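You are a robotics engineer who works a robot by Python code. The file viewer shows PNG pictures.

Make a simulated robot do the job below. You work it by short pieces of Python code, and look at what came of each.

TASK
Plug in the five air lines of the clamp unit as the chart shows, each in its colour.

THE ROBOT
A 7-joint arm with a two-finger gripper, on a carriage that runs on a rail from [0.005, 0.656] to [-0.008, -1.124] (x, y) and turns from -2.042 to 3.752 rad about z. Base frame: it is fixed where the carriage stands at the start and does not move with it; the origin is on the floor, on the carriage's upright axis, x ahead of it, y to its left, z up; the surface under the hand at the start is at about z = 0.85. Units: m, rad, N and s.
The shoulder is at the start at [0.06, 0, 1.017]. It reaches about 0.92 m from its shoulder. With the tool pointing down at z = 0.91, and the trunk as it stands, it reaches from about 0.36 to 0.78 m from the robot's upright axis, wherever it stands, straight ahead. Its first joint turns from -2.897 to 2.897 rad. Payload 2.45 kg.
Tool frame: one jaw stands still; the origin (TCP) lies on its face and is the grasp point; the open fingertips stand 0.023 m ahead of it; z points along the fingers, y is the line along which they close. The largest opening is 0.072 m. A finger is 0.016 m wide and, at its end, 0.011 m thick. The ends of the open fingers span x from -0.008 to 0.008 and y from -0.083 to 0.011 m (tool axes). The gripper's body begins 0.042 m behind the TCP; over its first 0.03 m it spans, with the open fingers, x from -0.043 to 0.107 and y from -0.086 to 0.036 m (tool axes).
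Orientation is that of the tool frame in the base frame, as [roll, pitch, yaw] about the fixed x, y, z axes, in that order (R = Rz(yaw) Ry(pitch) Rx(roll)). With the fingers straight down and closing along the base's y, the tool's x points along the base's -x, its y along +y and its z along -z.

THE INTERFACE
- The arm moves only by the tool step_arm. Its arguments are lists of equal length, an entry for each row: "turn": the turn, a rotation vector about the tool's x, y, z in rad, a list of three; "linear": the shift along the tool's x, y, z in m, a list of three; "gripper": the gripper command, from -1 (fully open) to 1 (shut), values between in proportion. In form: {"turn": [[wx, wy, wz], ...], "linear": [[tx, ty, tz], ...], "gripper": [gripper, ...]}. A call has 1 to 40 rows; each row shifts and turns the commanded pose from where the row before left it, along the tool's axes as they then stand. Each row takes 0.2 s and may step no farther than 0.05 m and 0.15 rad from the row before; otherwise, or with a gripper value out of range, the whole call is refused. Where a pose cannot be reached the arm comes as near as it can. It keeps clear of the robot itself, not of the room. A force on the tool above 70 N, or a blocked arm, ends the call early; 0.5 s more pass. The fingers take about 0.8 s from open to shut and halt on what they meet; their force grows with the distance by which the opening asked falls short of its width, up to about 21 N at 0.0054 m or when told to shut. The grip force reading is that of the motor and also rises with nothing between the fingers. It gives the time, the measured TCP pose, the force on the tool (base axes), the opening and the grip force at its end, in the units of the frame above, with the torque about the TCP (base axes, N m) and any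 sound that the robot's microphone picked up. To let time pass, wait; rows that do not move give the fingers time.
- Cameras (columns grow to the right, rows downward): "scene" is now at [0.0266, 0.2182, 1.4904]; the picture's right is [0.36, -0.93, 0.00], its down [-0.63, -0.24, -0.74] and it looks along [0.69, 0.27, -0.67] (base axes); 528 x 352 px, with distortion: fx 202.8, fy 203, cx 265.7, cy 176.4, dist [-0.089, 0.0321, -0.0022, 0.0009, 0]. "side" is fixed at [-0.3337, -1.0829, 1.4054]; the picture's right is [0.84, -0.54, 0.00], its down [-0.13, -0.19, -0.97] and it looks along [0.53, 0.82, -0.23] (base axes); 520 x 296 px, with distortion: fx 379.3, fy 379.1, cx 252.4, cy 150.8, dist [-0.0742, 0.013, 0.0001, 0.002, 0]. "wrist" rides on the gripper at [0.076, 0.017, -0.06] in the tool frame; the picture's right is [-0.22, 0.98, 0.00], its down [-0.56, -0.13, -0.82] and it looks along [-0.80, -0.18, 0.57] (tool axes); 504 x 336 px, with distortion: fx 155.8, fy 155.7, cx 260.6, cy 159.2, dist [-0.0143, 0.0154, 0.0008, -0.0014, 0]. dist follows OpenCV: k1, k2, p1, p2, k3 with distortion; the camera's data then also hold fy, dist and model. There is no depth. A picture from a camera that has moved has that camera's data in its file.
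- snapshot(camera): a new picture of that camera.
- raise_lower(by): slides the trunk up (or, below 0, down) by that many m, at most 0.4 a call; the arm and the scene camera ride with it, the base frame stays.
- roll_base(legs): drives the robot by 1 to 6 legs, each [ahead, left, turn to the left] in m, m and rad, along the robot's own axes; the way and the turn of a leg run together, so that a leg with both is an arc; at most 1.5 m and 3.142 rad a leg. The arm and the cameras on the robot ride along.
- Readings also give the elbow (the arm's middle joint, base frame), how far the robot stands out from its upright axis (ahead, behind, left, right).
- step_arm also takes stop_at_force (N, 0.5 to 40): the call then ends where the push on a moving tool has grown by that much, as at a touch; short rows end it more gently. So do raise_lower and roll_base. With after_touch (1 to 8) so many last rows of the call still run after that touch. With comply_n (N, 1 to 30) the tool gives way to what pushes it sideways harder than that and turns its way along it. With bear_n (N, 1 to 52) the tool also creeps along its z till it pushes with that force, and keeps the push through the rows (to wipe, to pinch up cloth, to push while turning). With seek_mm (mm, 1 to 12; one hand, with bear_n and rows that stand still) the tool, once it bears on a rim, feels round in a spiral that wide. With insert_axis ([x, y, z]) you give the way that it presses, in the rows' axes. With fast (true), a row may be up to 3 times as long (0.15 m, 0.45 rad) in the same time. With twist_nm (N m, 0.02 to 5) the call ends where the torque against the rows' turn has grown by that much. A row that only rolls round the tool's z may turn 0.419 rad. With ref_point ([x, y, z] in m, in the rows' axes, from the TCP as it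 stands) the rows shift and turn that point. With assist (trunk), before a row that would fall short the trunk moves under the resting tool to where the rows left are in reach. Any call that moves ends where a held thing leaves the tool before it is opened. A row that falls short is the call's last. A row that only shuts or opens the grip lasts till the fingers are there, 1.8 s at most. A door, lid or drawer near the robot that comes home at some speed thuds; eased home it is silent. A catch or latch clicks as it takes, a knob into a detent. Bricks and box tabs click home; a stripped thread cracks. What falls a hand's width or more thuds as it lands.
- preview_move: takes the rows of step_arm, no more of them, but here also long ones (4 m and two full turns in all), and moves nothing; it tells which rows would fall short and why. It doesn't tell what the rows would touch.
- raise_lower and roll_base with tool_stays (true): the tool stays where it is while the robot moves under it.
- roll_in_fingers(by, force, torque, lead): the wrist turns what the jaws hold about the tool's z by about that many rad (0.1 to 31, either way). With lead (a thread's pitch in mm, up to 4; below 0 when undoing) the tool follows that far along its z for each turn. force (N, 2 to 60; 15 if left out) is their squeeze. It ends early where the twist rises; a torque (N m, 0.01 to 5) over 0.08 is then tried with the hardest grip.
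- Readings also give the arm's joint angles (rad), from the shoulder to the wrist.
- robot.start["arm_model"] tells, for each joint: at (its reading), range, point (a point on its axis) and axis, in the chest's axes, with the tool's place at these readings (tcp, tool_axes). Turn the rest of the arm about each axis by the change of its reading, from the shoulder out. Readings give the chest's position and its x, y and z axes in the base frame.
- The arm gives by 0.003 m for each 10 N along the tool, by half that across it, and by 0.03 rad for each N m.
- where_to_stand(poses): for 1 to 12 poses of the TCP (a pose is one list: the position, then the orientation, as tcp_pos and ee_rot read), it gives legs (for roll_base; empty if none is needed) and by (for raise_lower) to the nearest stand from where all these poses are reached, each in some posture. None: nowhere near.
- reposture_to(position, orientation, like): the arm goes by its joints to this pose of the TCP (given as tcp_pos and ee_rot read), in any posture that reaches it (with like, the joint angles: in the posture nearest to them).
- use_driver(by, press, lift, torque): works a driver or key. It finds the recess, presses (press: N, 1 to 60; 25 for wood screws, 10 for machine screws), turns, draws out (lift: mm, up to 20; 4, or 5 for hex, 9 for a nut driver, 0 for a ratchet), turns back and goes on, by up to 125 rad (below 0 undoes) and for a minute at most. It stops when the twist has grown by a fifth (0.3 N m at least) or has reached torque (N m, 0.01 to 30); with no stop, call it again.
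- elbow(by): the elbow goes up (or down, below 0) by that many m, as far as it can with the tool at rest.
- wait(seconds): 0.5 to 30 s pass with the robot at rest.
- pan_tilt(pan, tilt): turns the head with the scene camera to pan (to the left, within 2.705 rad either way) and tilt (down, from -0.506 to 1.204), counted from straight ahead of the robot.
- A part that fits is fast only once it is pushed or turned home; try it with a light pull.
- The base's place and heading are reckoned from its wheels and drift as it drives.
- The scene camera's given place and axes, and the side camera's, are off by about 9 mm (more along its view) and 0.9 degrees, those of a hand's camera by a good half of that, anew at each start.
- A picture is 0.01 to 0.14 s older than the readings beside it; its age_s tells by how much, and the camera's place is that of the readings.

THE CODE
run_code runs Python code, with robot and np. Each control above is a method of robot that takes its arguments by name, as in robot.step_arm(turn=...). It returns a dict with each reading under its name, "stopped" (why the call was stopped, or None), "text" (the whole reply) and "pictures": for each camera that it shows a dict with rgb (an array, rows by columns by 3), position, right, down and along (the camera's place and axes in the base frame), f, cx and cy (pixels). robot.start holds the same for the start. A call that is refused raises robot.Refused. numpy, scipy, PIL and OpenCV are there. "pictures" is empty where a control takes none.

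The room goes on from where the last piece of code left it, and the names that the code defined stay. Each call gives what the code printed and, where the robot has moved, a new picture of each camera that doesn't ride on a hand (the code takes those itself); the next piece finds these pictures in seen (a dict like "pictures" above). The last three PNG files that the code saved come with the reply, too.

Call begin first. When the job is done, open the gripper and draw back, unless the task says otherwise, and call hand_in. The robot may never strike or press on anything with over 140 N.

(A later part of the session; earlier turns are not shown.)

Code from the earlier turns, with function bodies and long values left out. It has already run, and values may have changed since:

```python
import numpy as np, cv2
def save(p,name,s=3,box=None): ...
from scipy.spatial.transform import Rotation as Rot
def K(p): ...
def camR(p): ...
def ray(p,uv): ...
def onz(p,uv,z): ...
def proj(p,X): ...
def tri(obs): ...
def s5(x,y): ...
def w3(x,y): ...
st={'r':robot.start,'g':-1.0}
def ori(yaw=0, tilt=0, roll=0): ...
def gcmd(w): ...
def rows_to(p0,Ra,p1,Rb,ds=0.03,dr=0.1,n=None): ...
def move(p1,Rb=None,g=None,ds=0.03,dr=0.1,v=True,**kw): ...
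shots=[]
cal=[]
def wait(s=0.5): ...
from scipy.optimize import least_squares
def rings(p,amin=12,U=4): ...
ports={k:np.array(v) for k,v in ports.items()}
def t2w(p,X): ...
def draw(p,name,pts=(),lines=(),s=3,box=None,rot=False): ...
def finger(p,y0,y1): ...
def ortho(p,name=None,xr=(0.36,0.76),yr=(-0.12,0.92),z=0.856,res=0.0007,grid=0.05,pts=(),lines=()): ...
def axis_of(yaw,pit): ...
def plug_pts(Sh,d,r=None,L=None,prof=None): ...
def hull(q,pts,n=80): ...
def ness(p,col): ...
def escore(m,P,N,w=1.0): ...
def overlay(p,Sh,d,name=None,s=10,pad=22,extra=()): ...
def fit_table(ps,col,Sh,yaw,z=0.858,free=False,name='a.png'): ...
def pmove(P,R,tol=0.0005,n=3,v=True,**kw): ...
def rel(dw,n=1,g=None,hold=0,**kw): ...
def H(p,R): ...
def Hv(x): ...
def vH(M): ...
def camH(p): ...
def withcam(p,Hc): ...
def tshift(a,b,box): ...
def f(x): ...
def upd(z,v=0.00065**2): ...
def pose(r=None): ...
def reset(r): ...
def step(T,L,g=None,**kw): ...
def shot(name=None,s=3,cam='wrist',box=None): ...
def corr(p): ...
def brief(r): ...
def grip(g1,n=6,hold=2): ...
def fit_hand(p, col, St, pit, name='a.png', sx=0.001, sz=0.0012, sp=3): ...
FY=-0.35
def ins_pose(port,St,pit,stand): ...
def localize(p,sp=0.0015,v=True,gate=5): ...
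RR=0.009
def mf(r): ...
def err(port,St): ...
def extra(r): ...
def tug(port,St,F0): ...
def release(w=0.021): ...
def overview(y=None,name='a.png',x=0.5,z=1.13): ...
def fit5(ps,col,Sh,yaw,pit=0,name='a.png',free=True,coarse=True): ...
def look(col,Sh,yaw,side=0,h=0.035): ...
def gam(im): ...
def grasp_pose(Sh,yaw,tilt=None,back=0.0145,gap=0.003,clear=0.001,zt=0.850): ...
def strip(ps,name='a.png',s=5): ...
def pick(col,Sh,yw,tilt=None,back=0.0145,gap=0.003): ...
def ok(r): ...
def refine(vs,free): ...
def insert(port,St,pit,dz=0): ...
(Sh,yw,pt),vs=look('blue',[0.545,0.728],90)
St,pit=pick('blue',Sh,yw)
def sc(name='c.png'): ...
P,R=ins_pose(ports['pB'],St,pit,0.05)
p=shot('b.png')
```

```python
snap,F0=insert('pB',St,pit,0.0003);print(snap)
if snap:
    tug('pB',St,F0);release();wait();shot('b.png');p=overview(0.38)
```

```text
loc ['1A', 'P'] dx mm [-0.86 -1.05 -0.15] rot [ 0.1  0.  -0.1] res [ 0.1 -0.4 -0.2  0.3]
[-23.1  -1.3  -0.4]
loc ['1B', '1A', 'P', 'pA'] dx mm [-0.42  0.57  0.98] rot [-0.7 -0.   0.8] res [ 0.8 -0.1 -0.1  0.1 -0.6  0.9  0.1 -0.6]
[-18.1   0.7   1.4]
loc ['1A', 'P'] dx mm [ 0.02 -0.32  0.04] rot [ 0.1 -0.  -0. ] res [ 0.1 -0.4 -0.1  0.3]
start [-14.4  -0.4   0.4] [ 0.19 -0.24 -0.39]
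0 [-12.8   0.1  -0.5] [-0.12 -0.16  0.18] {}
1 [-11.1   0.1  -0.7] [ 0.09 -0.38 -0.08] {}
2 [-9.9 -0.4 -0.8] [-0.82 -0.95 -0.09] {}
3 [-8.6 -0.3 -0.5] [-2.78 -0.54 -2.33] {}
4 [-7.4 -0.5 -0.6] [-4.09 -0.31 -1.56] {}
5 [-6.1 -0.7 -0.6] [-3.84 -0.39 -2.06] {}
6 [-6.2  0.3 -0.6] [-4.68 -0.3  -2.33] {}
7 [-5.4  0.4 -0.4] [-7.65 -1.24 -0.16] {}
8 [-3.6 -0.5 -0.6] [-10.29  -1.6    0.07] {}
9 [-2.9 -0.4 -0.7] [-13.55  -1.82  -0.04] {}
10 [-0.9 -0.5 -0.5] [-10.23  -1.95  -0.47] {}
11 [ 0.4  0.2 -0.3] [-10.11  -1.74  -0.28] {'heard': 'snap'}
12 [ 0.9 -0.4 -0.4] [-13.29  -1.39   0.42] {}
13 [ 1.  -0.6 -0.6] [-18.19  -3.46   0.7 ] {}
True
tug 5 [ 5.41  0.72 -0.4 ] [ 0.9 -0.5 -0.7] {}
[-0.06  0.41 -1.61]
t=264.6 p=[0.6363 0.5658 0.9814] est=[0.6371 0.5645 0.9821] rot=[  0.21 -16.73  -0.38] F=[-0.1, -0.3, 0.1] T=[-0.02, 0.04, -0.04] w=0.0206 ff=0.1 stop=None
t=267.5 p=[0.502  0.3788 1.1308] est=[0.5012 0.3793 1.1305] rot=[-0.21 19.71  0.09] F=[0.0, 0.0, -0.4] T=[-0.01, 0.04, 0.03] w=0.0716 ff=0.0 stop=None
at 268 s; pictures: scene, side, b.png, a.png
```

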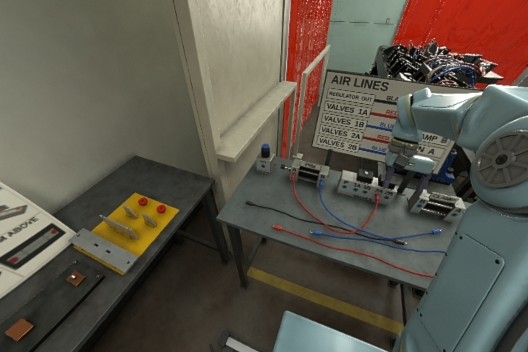

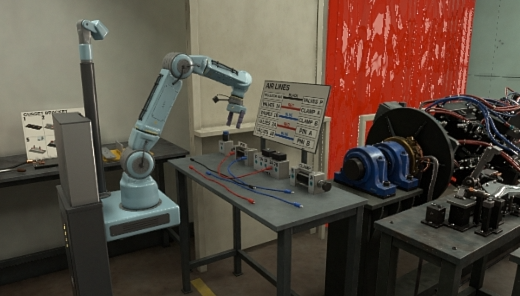

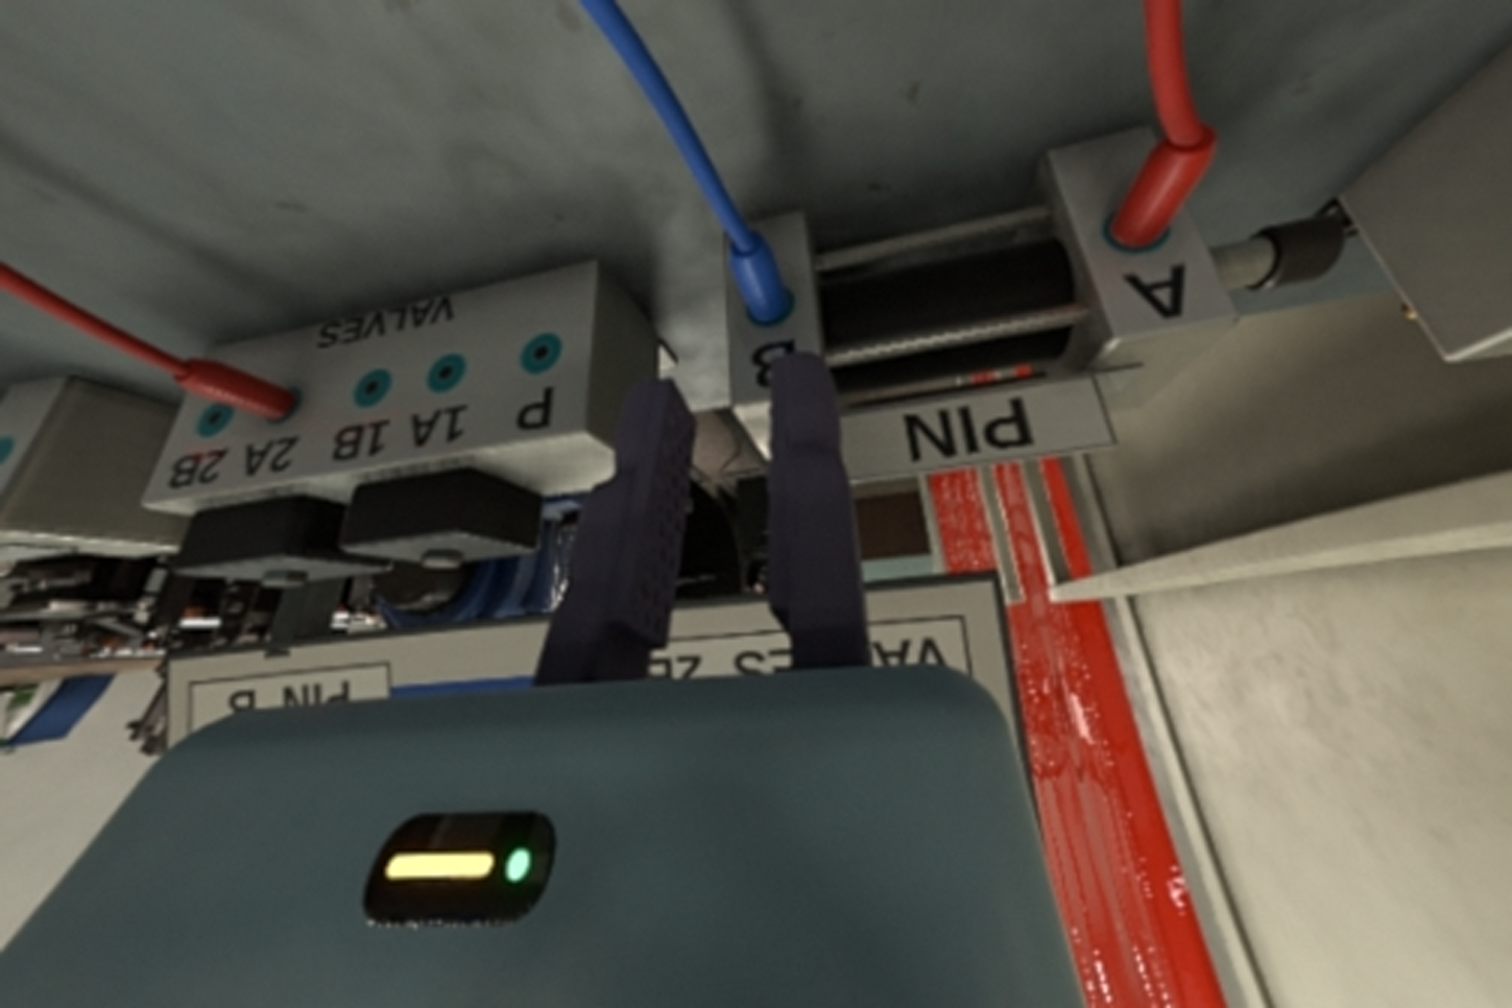

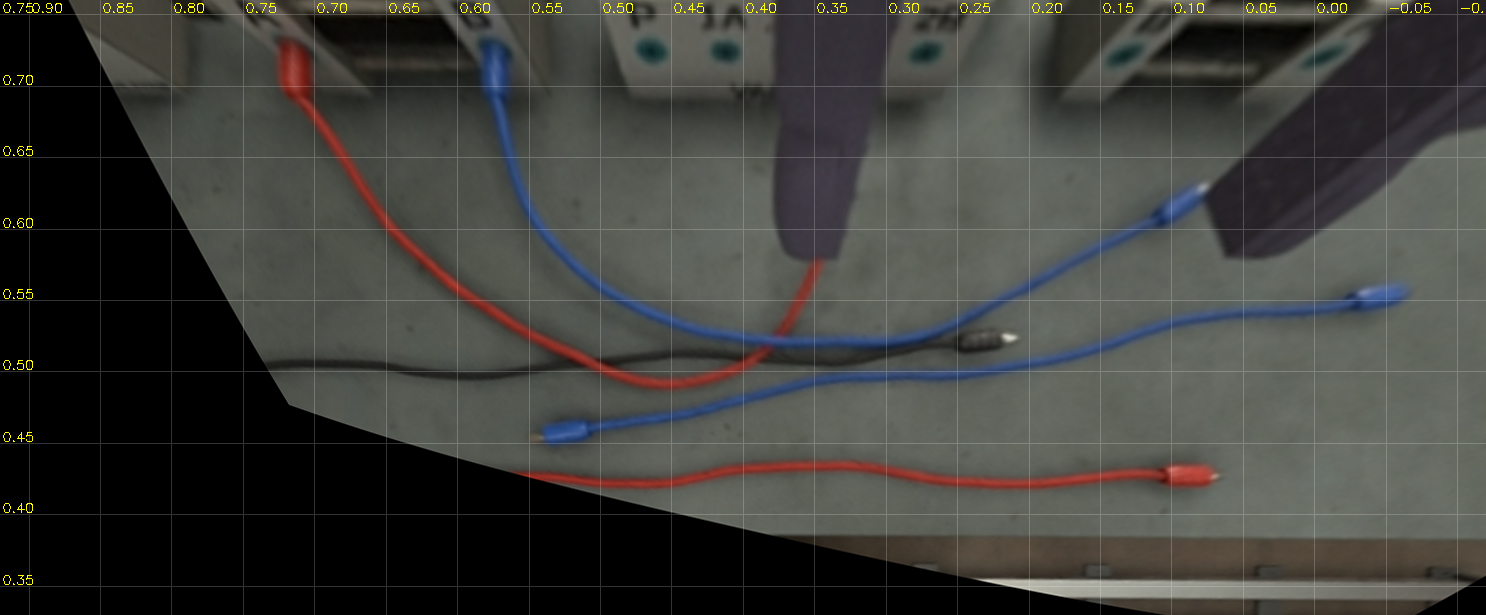

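```python
(Sh,yw,pt),vs=look('blue',[0.624,0.083],-57)
print([round(x,2) for x in st['r']['joint angles']])
```

```text
fit [0.6232 0.0858 0.858 ] yaw -56.2 pitch 0.0 score 0.407
t=273.2 p=[0.6197 0.1075 0.912 ] est=[0.6202 0.1077 0.9111] rot=[ -0.38 -17.13 -56.18] F=[-0.6, -0.3, -0.4] T=[0.01, 0.0, 0.01] w=0.0277 ff=0.1 stop=None
fit [0.6225 0.0858 0.8578] yaw -56.4 pitch -0.5 score 0.372
[0.2, 0.77, -0.23, 1.6, -0.21, 0.64, 0.5]
at 274 s; pictures: scene, side, b.png, a.png
```

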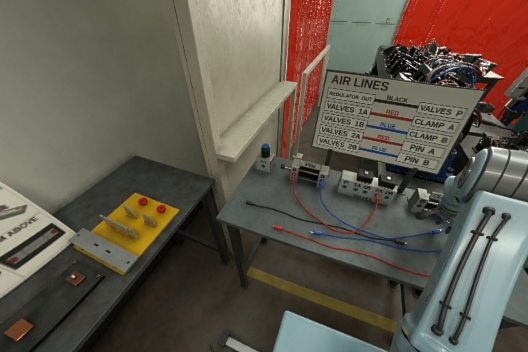

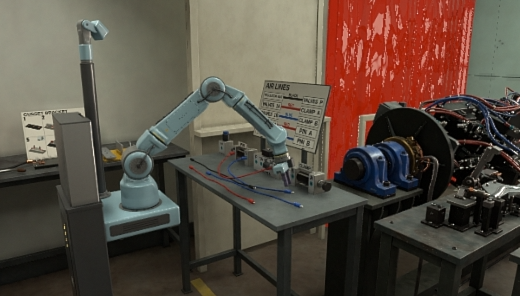

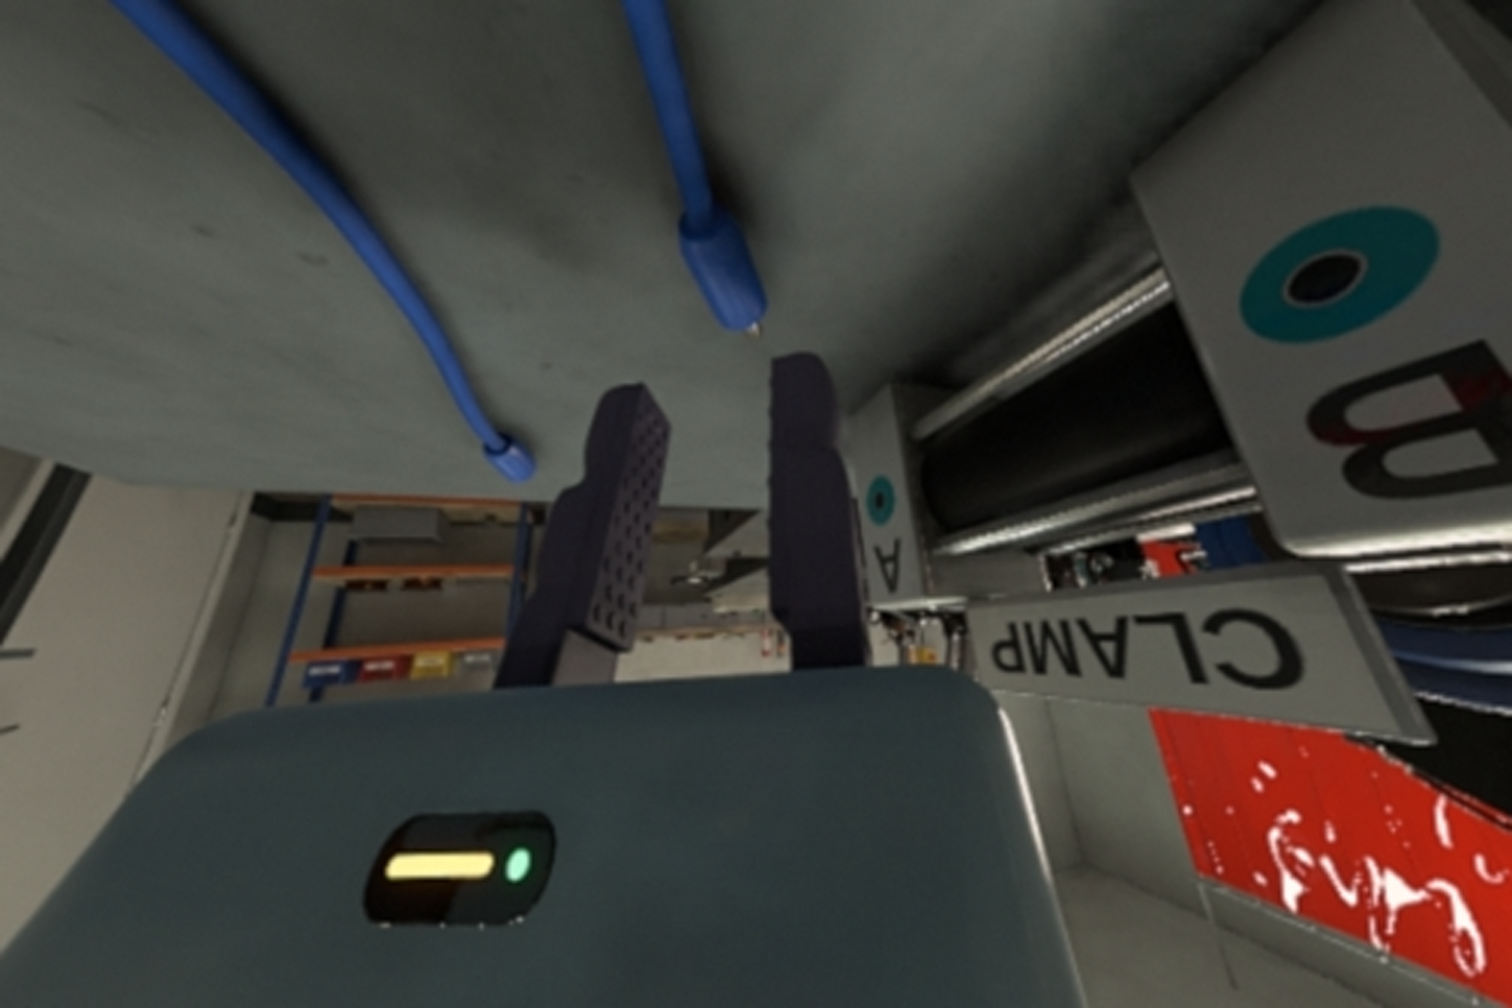

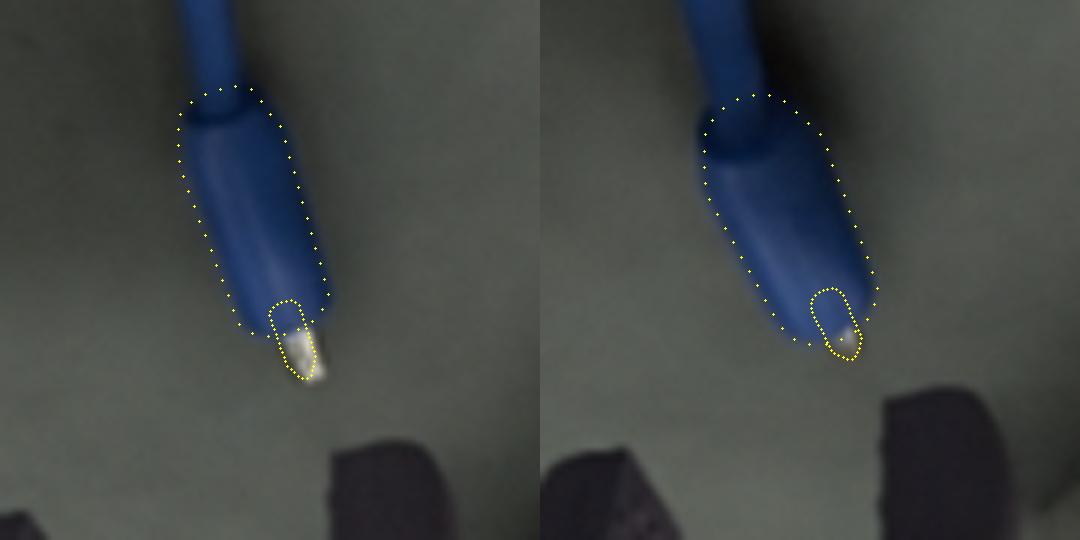

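```python
St,pit=pick('blue',Sh,yw+1)
ok(rel([0,0,0.035],n=7))
ok(move([0.61,0.2,0.925],ori(-20,pit),ds=0.01,dr=0.05))
P,R=ins_pose(ports['2B'],St,pit,0.05)
ok(move(P,R,ds=0.01,dr=0.05));wait();p=shot('b.png')
localize(p);print(err('2B',St));fit_hand(p,'blue',St,pit,name='c.png')
```

```text
touch [0.6199, 0.1075, 0.8741] [0.1, 1.0, -0.4] [-0.04, -0.02, 0.0] True
width 0.0138 7.9 [-0.14 -0.1  -0.21]
width 0.0134 20.4 [-0.07 -0.05  0.02]
St [-0.0132 -0.0067  0.0222] 17.24100840024049
lift 0.0134 None
wait 0.0134 None
t=287.7 p=[0.6096 0.1995 0.9261] est=[0.6098 0.1997 0.9257] rot=[ -0.03 -17.13 -20.03] F=[-0.3, 0.1, -0.6] T=[-0.02, 0.05, 0.01] w=0.0134 ff=20.7 stop=None
t=290.2 p=[0.6238 0.2966 0.9124] est=[0.6236 0.2959 0.9123] rot=[ -0.21 -16.96  -0.15] F=[-0.1, -0.2, -0.2] T=[0.05, -0.03, -0.03] w=0.0134 ff=21.3 stop=None
loc ['cA', 'cB', '1B', '1A', 'P'] dx mm [ 0.06  0.01 -0.29] rot [-0.1  0.   0.1] res [-0.   0.3  0.1 -0.1 -0.1 -0.2 -0.2  0.1  0.2 -0. ]
[-50.0645   1.262   -0.3384]
hand fit [-0.012  -0.0067  0.0213] pit 16.7 [-1.4158 -0.4225 -0.5893] 0.205
at 291 s; pictures: scene, side, a.png, b.png, c.png
```

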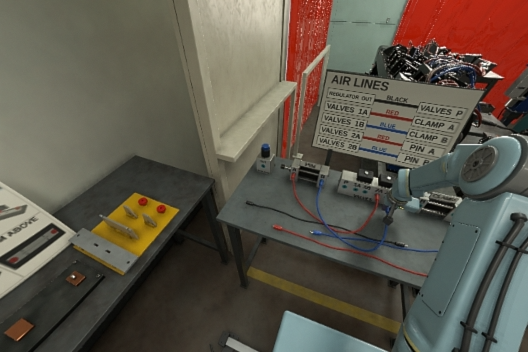

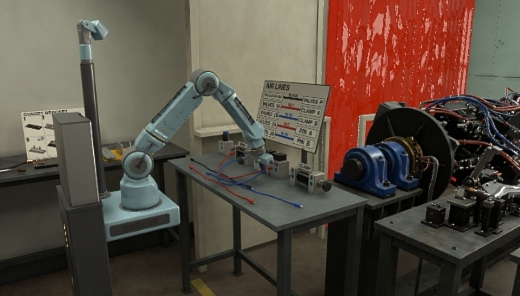

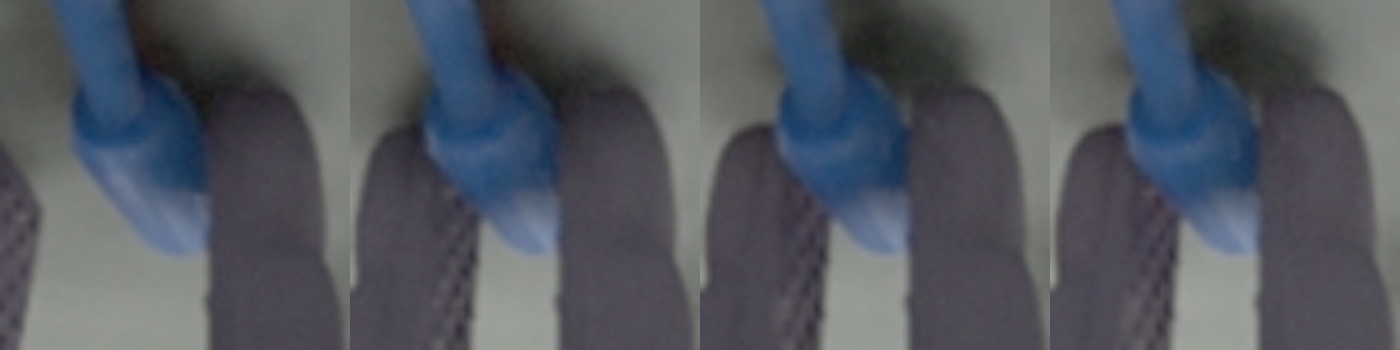

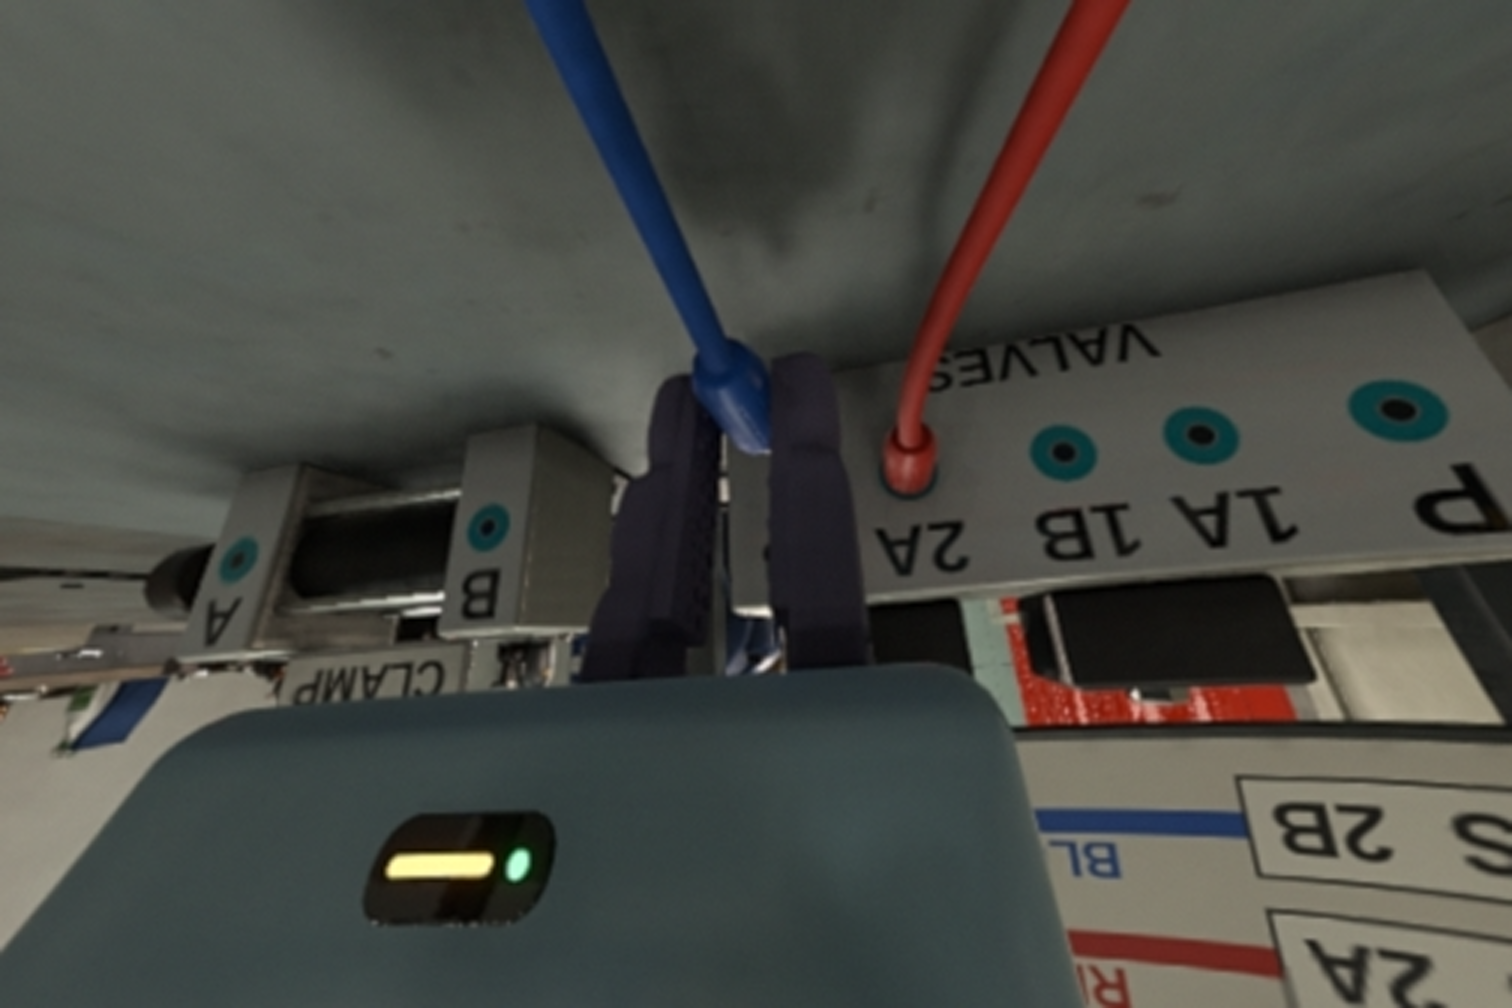

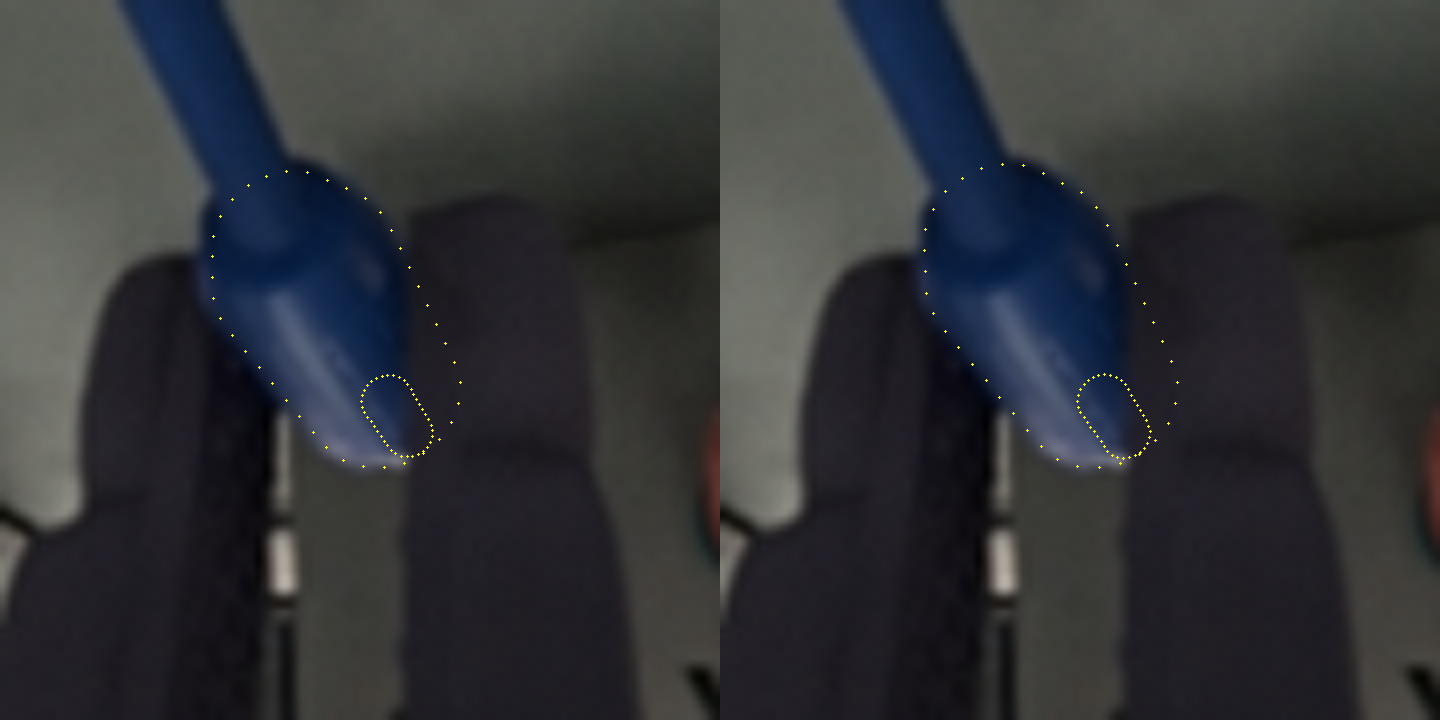

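```python
rel2A=[s_ for s_ in shots if s_['cam']=='wrist' and np.linalg.norm(s_['tcp']-[0.6306,0.3342,0.983])<0.004][0]
print(tri([(corr(p),w3(1315,680)),(corr(rel2A),w3(1083,432)),(corr(cal[1]),w3(1028,597))]))
print(tri([(corr(p),w3(1067,685)),(corr(rel2A),w3(896,458)),(corr(cal[2]),w3(622,623))]))
St=np.array([-0.0116,-0.0067,0.0213]);pit=17.2
P,R=ins_pose(ports['2B'],St,pit,0.0);print(P+R@[-0.043,0,-0.042],P+R@[-0.008,0,0.023])
```

```text
(array([0.7013, 0.4196, 0.9641]), [array([-0.3,  0.4]), array([-0.1, -0.7]), array([0.4, 0.4])])
(array([0.7044, 0.3616, 0.9625]), [array([-0.4, -0.9]), array([ 0.2, -1. ]), array([-0.2,  1.6])])
[0.7037 0.2941 0.9645] [0.6895 0.2941 0.892 ]
at 291 s; pictures: none, as the robot has not moved
```

```python
P,R=ins_pose(ports['2B'],St,pit+0.8,0.04);ok(move(P,R,ds=0.01))
snap,F0=insert('2B',St,pit+0.8,0.0);print(snap)
if snap:
    print(st['r']['ft_torque'])
    tug('2B',St,F0);release();wait();shot('b.png');p=overview(0.5)
```

```text
t=291.5 p=[0.6343 0.2938 0.9122] est=[0.6347 0.2943 0.9115] rot=[  0.03 -17.88  -0.44] F=[-0.6, 0.0, -0.4] T=[0.02, -0.02, -0.03] w=0.0134 ff=21.4 stop=None
loc ['cA', 'cB', '1B', '1A'] dx mm [-0.14 -0.16  0.16] rot [ 0.6 -0.  -0. ] res [ 0.2  0.6 -0.2 -1.2 -0.2  0.1  0.3  0.5]
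[-22.2  -0.3  -0.1]
loc ['cA', '1B', '1A'] dx mm [ 0.68  0.72 -0.26] rot [-0.  -0.   0.6] res [ 0.3  0.3 -0.6 -0.3  0.5  0.2]
[-17.2   0.8  -0.5]
loc ['cA', 'cB', '1B', '1A'] dx mm [-0.16  0.01  0.38] rot [ 0.1 -0.   0.5] res [ 0.5  0.9 -0.4 -0.8 -0.3 -0.1  0.3  0.3]
start [-14.7  -0.5   0.4] [-0.04 -0.2  -0.03]
0 [-13.3  -1.1   0.5] [0.26 0.16 0.01] {}
1 [-12.3  -0.8   0.5] [-0.35  0.51 -0.12] {}
2 [-11.1   0.3   0.4] [-0.63  1.29 -0.25] {}
3 [-9.8  0.3  0.4] [-2.81  1.99  0.01] {}
4 [-8.9  0.3  0.4] [-4.48  1.75 -0.16] {}
5 [-7.4  0.2  0.4] [-3.83  2.48 -0.43] {}
6 [-6.7  0.2  0.5] [-6.27  3.33  0.12] {}
7 [-5.9  0.3  0.5] [-8.04  2.58  0.56] {}
8 [-5.   0.3  0.5] [-11.06   3.35   1.05] {}
9 [-4.5  0.3  0.4] [-12.9    3.86   2.41] {}
10 [-2.1  0.3  0.5] [-9.89  3.12  1.21] {'heard': 'snap'}
11 [-0.6  0.2  0.5] [-10.32   2.48   0.8 ] {}
12 [-0.6  0.4  0.5] [-13.33   3.51   0.6 ] {}
13 [-0.8  0.1  0.7] [-18.64   3.14   1.33] {}
True
[0.03, 0.34, -0.08]
tug 6 [4.89 2.63 1.66] [-0.7  0.1  0.4] {}
[2.08 1.48 2.48]
t=319.3 p=[0.6349 0.2959 0.98  ] est=[0.6349 0.2957 0.9809] rot=[  0.09 -18.28  -0.55] F=[0.8, 0.3, 0.2] T=[0.02, 0.0, -0.01] w=0.0211 ff=0.0 stop=None
t=322.3 p=[0.4992 0.4991 1.1309] est=[0.4995 0.4995 1.1305] rot=[-0.03 20.28 -0.03] F=[0.2, -1.0, -0.9] T=[0.01, 0.0, 0.02] w=0.0719 ff=0.0 stop=None
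at 323 s; pictures: scene, side, b.png, a.png
```

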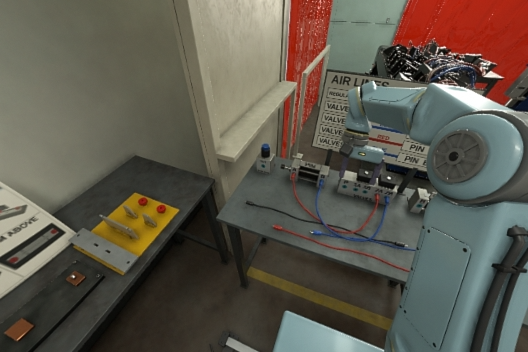

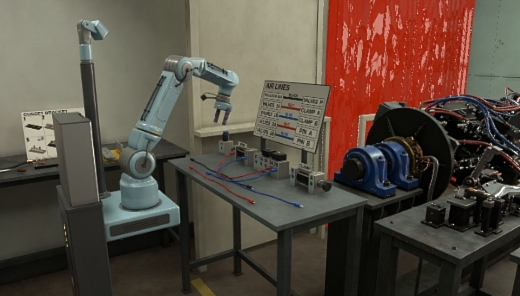

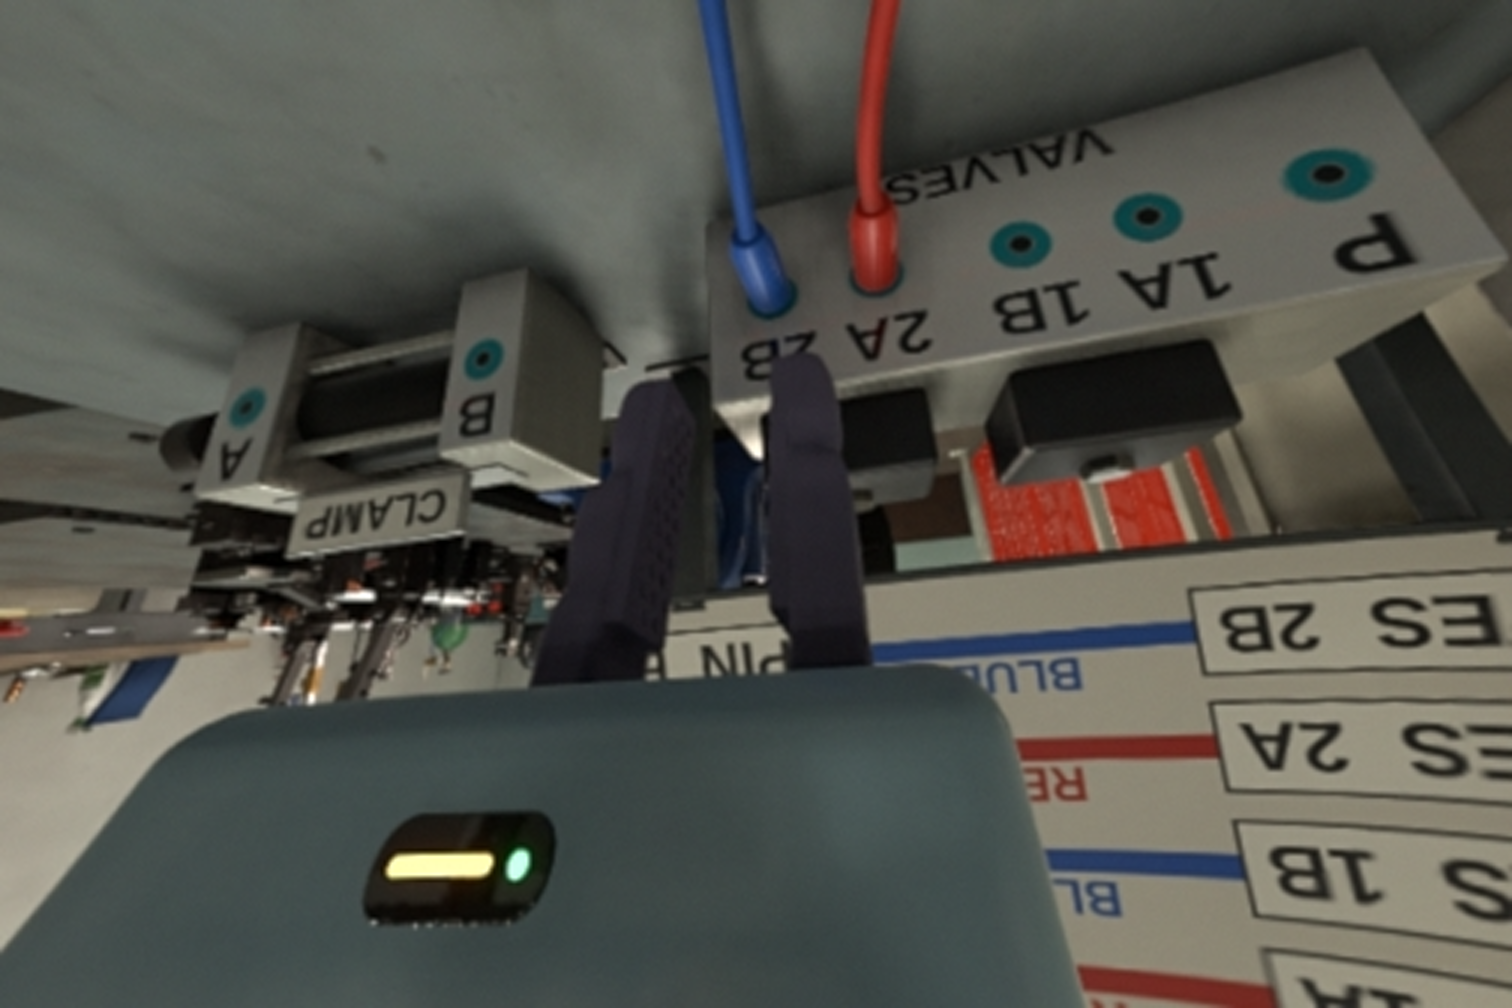

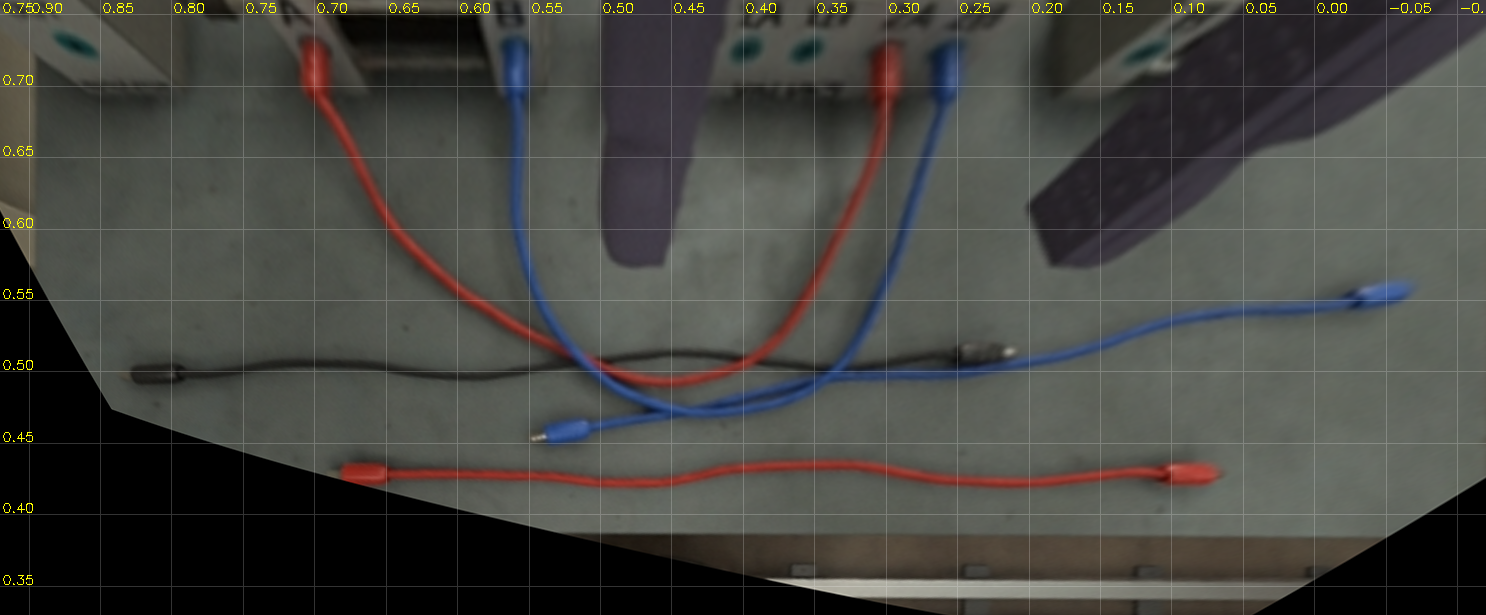

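```python
relA=[s_ for s_ in shots if s_['cam']=='wrist' and np.linalg.norm(s_['tcp']-[0.6367,0.6874,0.983])<0.004][0]
preA=[s_ for s_ in shots if s_['cam']=='wrist' and np.linalg.norm(s_['tcp']-[0.6245,0.6865,0.9127])<0.003][0]
qa,qb=corr(relA),corr(preA)
edge=[(qa,(1137,385)),(qa,(1170,478)),(qa,(1292,340)),(qa,(1343,450)),(qb,(1195,585)),(qb,(1232,700)),(qb,(1380,568)),(qb,(1461,715))]
def f(x):
    e=[]
    for q,uv in edge:
        o,d=ray(q,w3(*uv));n=np.array([-d[1],d[0]])/np.hypot(d[0],d[1]);e.append(abs(n@(x[:2]-o[:2]))-x[2])
    return np.array(e)*1000
s=least_squares(f,[0.72,0.827,0.018]);print(s.x,s.fun)
for q,uv in [(qa,(1260,452)),(qa,(1275,505)),(qb,(1360,712)),(qb,(1380,785))]:
    o,d=ray(q,w3(*uv));t=np.linspace(0,0.3,600);X=o+np.outer(t,d);rr=np.linalg.norm(X[:,:2]-s.x[:2],axis=1);i=np.argmax(rr<s.x[2]);print(X[i])
move([0.40,0.52,1.22],ori(90,0),g=gcmd(0.014));move([0.30,0.62,1.25],ori(150,0));wait()
p=shot(cam='scene');uv=proj(p,p['tcp'])[0];print(uv)
bx=t2w(p,[[-.043,0,-.042],[-.043,0,-.072],[.107,0,-.072],[.107,0,-.042],[-.043,0,-.042]])
draw(p,'a.png',lines=[bx,t2w(p,[[0,0,0.023],[0,0,-0.1]])],s=6,box=(int(uv[0]-100),max(0,int(uv[1]-120)),int(uv[0]+100),int(uv[1]+40)));
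```

```text
[0.7815 0.8655 0.0263] [-0.3294 -0.0547  0.3473 -1.0055 -0.5604  0.9456  0.4951  0.1619]
[0.7578 0.8542 0.9611]
[0.759  0.8525 0.9819]
[0.7572 0.856  0.9823]
[0.7585 0.8528 1.0033]
t=326.5 p=[0.4014 0.5196 1.2207] est=[0.4009 0.5198 1.2204] rot=[-0.15  0.   90.39] F=[-0.1, -0.1, -0.5] T=[0.0, 0.02, 0.01] w=0.0134 ff=0.1 stop=None
t=329.2 p=[0.301  0.6217 1.2496] est=[0.3007 0.6211 1.2497] rot=[ -0.21   0.23 149.86] F=[0.2, -0.5, -0.2] T=[0.0, -0.01, 0.02] w=0.0134 ff=0.1 stop=None
[289.7077 172.5359]
at 330 s; pictures: scene, side, a.png
```

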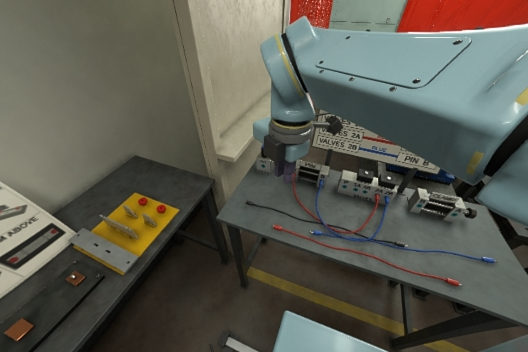

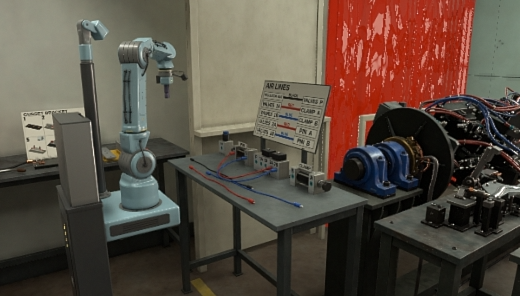

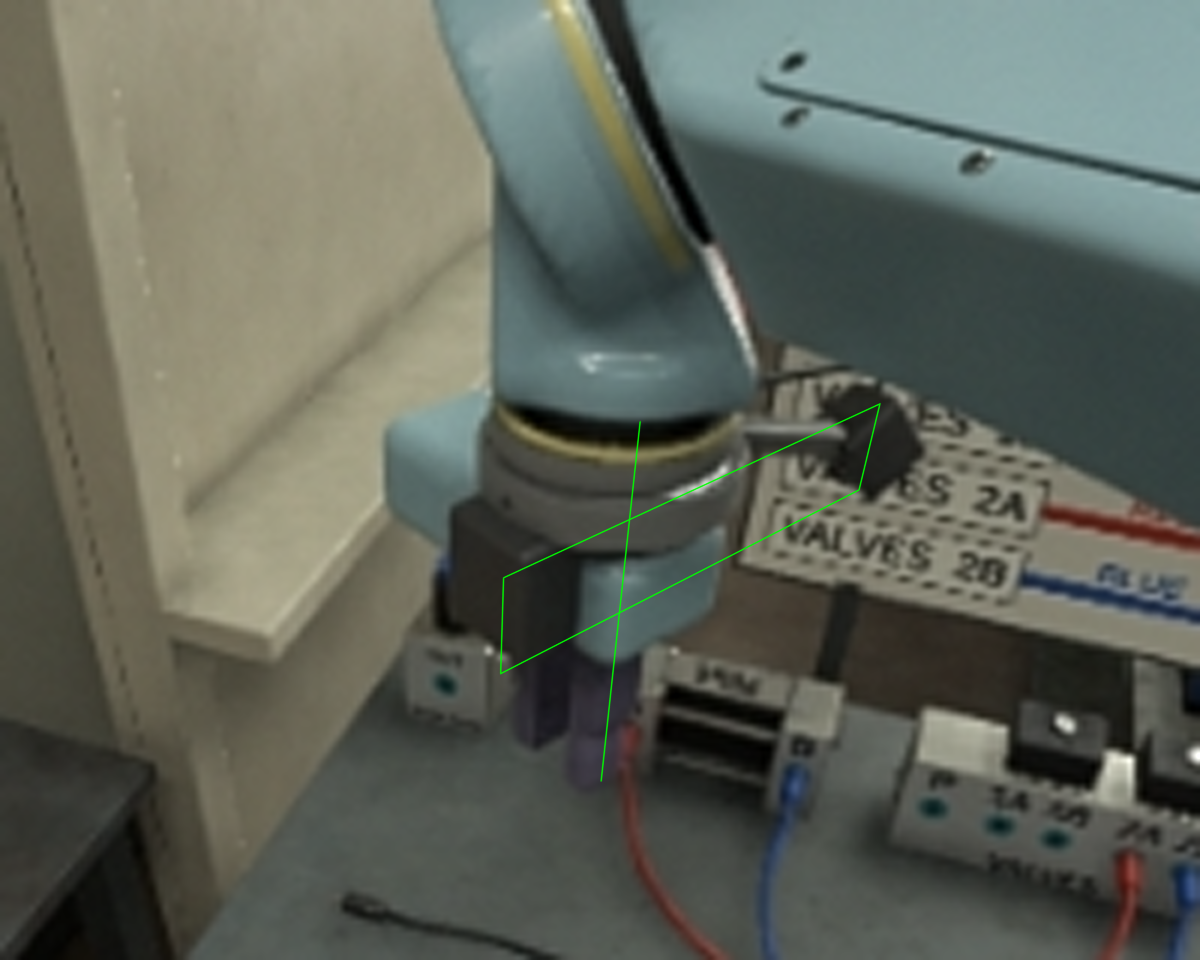

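```python
move([0.42,0.52,1.2],ori(60,0),g=-1);move([0.48,0.45,1.08],ori(0,0))
r=reset(robot.roll_base(legs=[[0,0.21,0]]));print(brief(r),r['robot x, y, heading'])
def register(vs,gate=10):
    # rigid correction (x,y,z,yaw) of the port map from ring sightings
    global FY
    c=np.mean([v['tcp'] for v in vs],0);ob=[]
    for s_ in vs:
        q=corr(s_);D=[d for d in rings(s_) if d['res']<0.035]
        for k,X in ports.items():
            if k in used or ((X-q['position'])@q['along'])<0.03: continue
            uv=proj(q,X)[0];cc=[d for d in D if np.linalg.norm(d['uv']-uv)<gate]
            if len(cc)==1:
                th=np.linspace(0,2*np.pi,24,endpoint=False);circ=RR*(np.outer(np.cos(th),[0,1,0])+np.outer(np.sin(th),[0,0,1]))
                ob.append((q,k,cc[0]['uv']-(np.array(cv2.fitEllipse(proj(q,X+circ).astype(np.float32))[0])-uv)))
    T=lambda x,X:c+Rot.from_rotvec([0,0,x[3]]).as_matrix()@(X-c)+x[:3]
    s=least_squares(lambda x:np.r_[np.concatenate([proj(q,T(x,ports[k]))[0]-uv for q,k,uv in ob]),x[3]/0.006],np.zeros(4),x_scale=0.001,loss='soft_l1')
    print('register',len(ob),[k for _,k,_ in ob],s.x,'rms',np.sqrt(np.mean(s.fun**2)))
    for k in ports: ports[k]=T(s.x,ports[k])
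    FY+=np.degrees(s.x[3])
used={'2A','pA','pB','2B'}
vs=[]
for P_,O in [([0.58,0.50,0.98],(0,10)),([0.57,0.68,0.98],(0,10)),([0.60,0.79,0.96],(0,17)),([0.62,0.76,0.99],(45,17))]:
    move(P_,ori(*O));wait();vs.append(shot())
register(vs);save(vs[2],'a.png');save(vs[3],'b.png');print(ports)
```

```text
t=333.3 p=[0.4173 0.5195 1.1996] est=[0.4182 0.5197 1.1997] rot=[-0.03  0.29 60.02] F=[0.4, -0.2, -0.4] T=[0.01, 0.04, 0.02] w=0.0716 ff=0.0 stop=None
t=335.8 p=[0.4809 0.449  1.0793] est=[0.4806 0.4493 1.0795] rot=[ 0.15  0.06 -0.15] F=[1.0, 0.4, 0.1] T=[-0.01, 0.02, -0.03] w=0.0716 ff=0.1 stop=None
t=337.7 p=[0.4827 0.6569 1.0797] est=[0.4827 0.6569 1.0797] rot=[ 0.15  0.   -0.15] F=[-0.1, 0.4, 1.5] T=[0.01, 0.01, 0.01] w=0.0716 ff=0.0 stop=None [0.0026, 0.5524, -0.001]
t=339.6 p=[0.5798 0.5005 0.9805] est=[0.5799 0.5003 0.9803] rot=[-0.09 -9.57 -0.03] F=[-1.2, 0.0, 0.3] T=[-0.02, 0.0, 0.02] w=0.0716 ff=0.1 stop=None
t=341.9 p=[0.5703 0.6798 0.9809] est=[0.5702 0.6799 0.9806] rot=[ -0.03 -10.08  -0.03] F=[-0.2, 0.1, 0.2] T=[0.03, 0.01, 0.02] w=0.0716 ff=0.1 stop=None
t=344.1 p=[0.6004 0.7882 0.9611] est=[0.6002 0.7889 0.9607] rot=[  0.15 -17.13  -0.09] F=[0.3, -0.2, 0.6] T=[0.0, 0.02, 0.04] w=0.0716 ff=0.0 stop=None
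t=346.7 p=[0.6208 0.7607 0.9912] est=[0.6205 0.7604 0.9907] rot=[ -0.49 -17.02  45.18] F=[0.2, 0.9, 0.6] T=[-0.03, -0.01, 0.0] w=0.0716 ff=0.2 stop=None
register 8 ['1B', '1A', 'P', '1B', '1A', 'reg', '1B', 'reg'] [ 0.0009 -0.0006 -0.001  -0.0001] rms 0.23759073302462186
{'cA': array([0.6924, 0.0375, 0.8932]), 'cB': array([0.692 , 0.1633, 0.8939]), '2B': array([0.6933, 0.2869, 0.8937]), '2A': array([0.6935, 0.3249, 0.8938]), '1B': array([0.6939, 0.3729, 0.894 ]), '1A': array([0.6939, 0.4108, 0.8943]), 'P': array([0.6941, 0.4567, 0.8944]), 'pB': array([0.6949, 0.5538, 0.8945]), 'pA': array([0.6959, 0.678 , 0.8943]), 'reg': array([0.6965, 0.8261, 0.8949])}
at 347 s; pictures: scene, side, a.png, b.png
```

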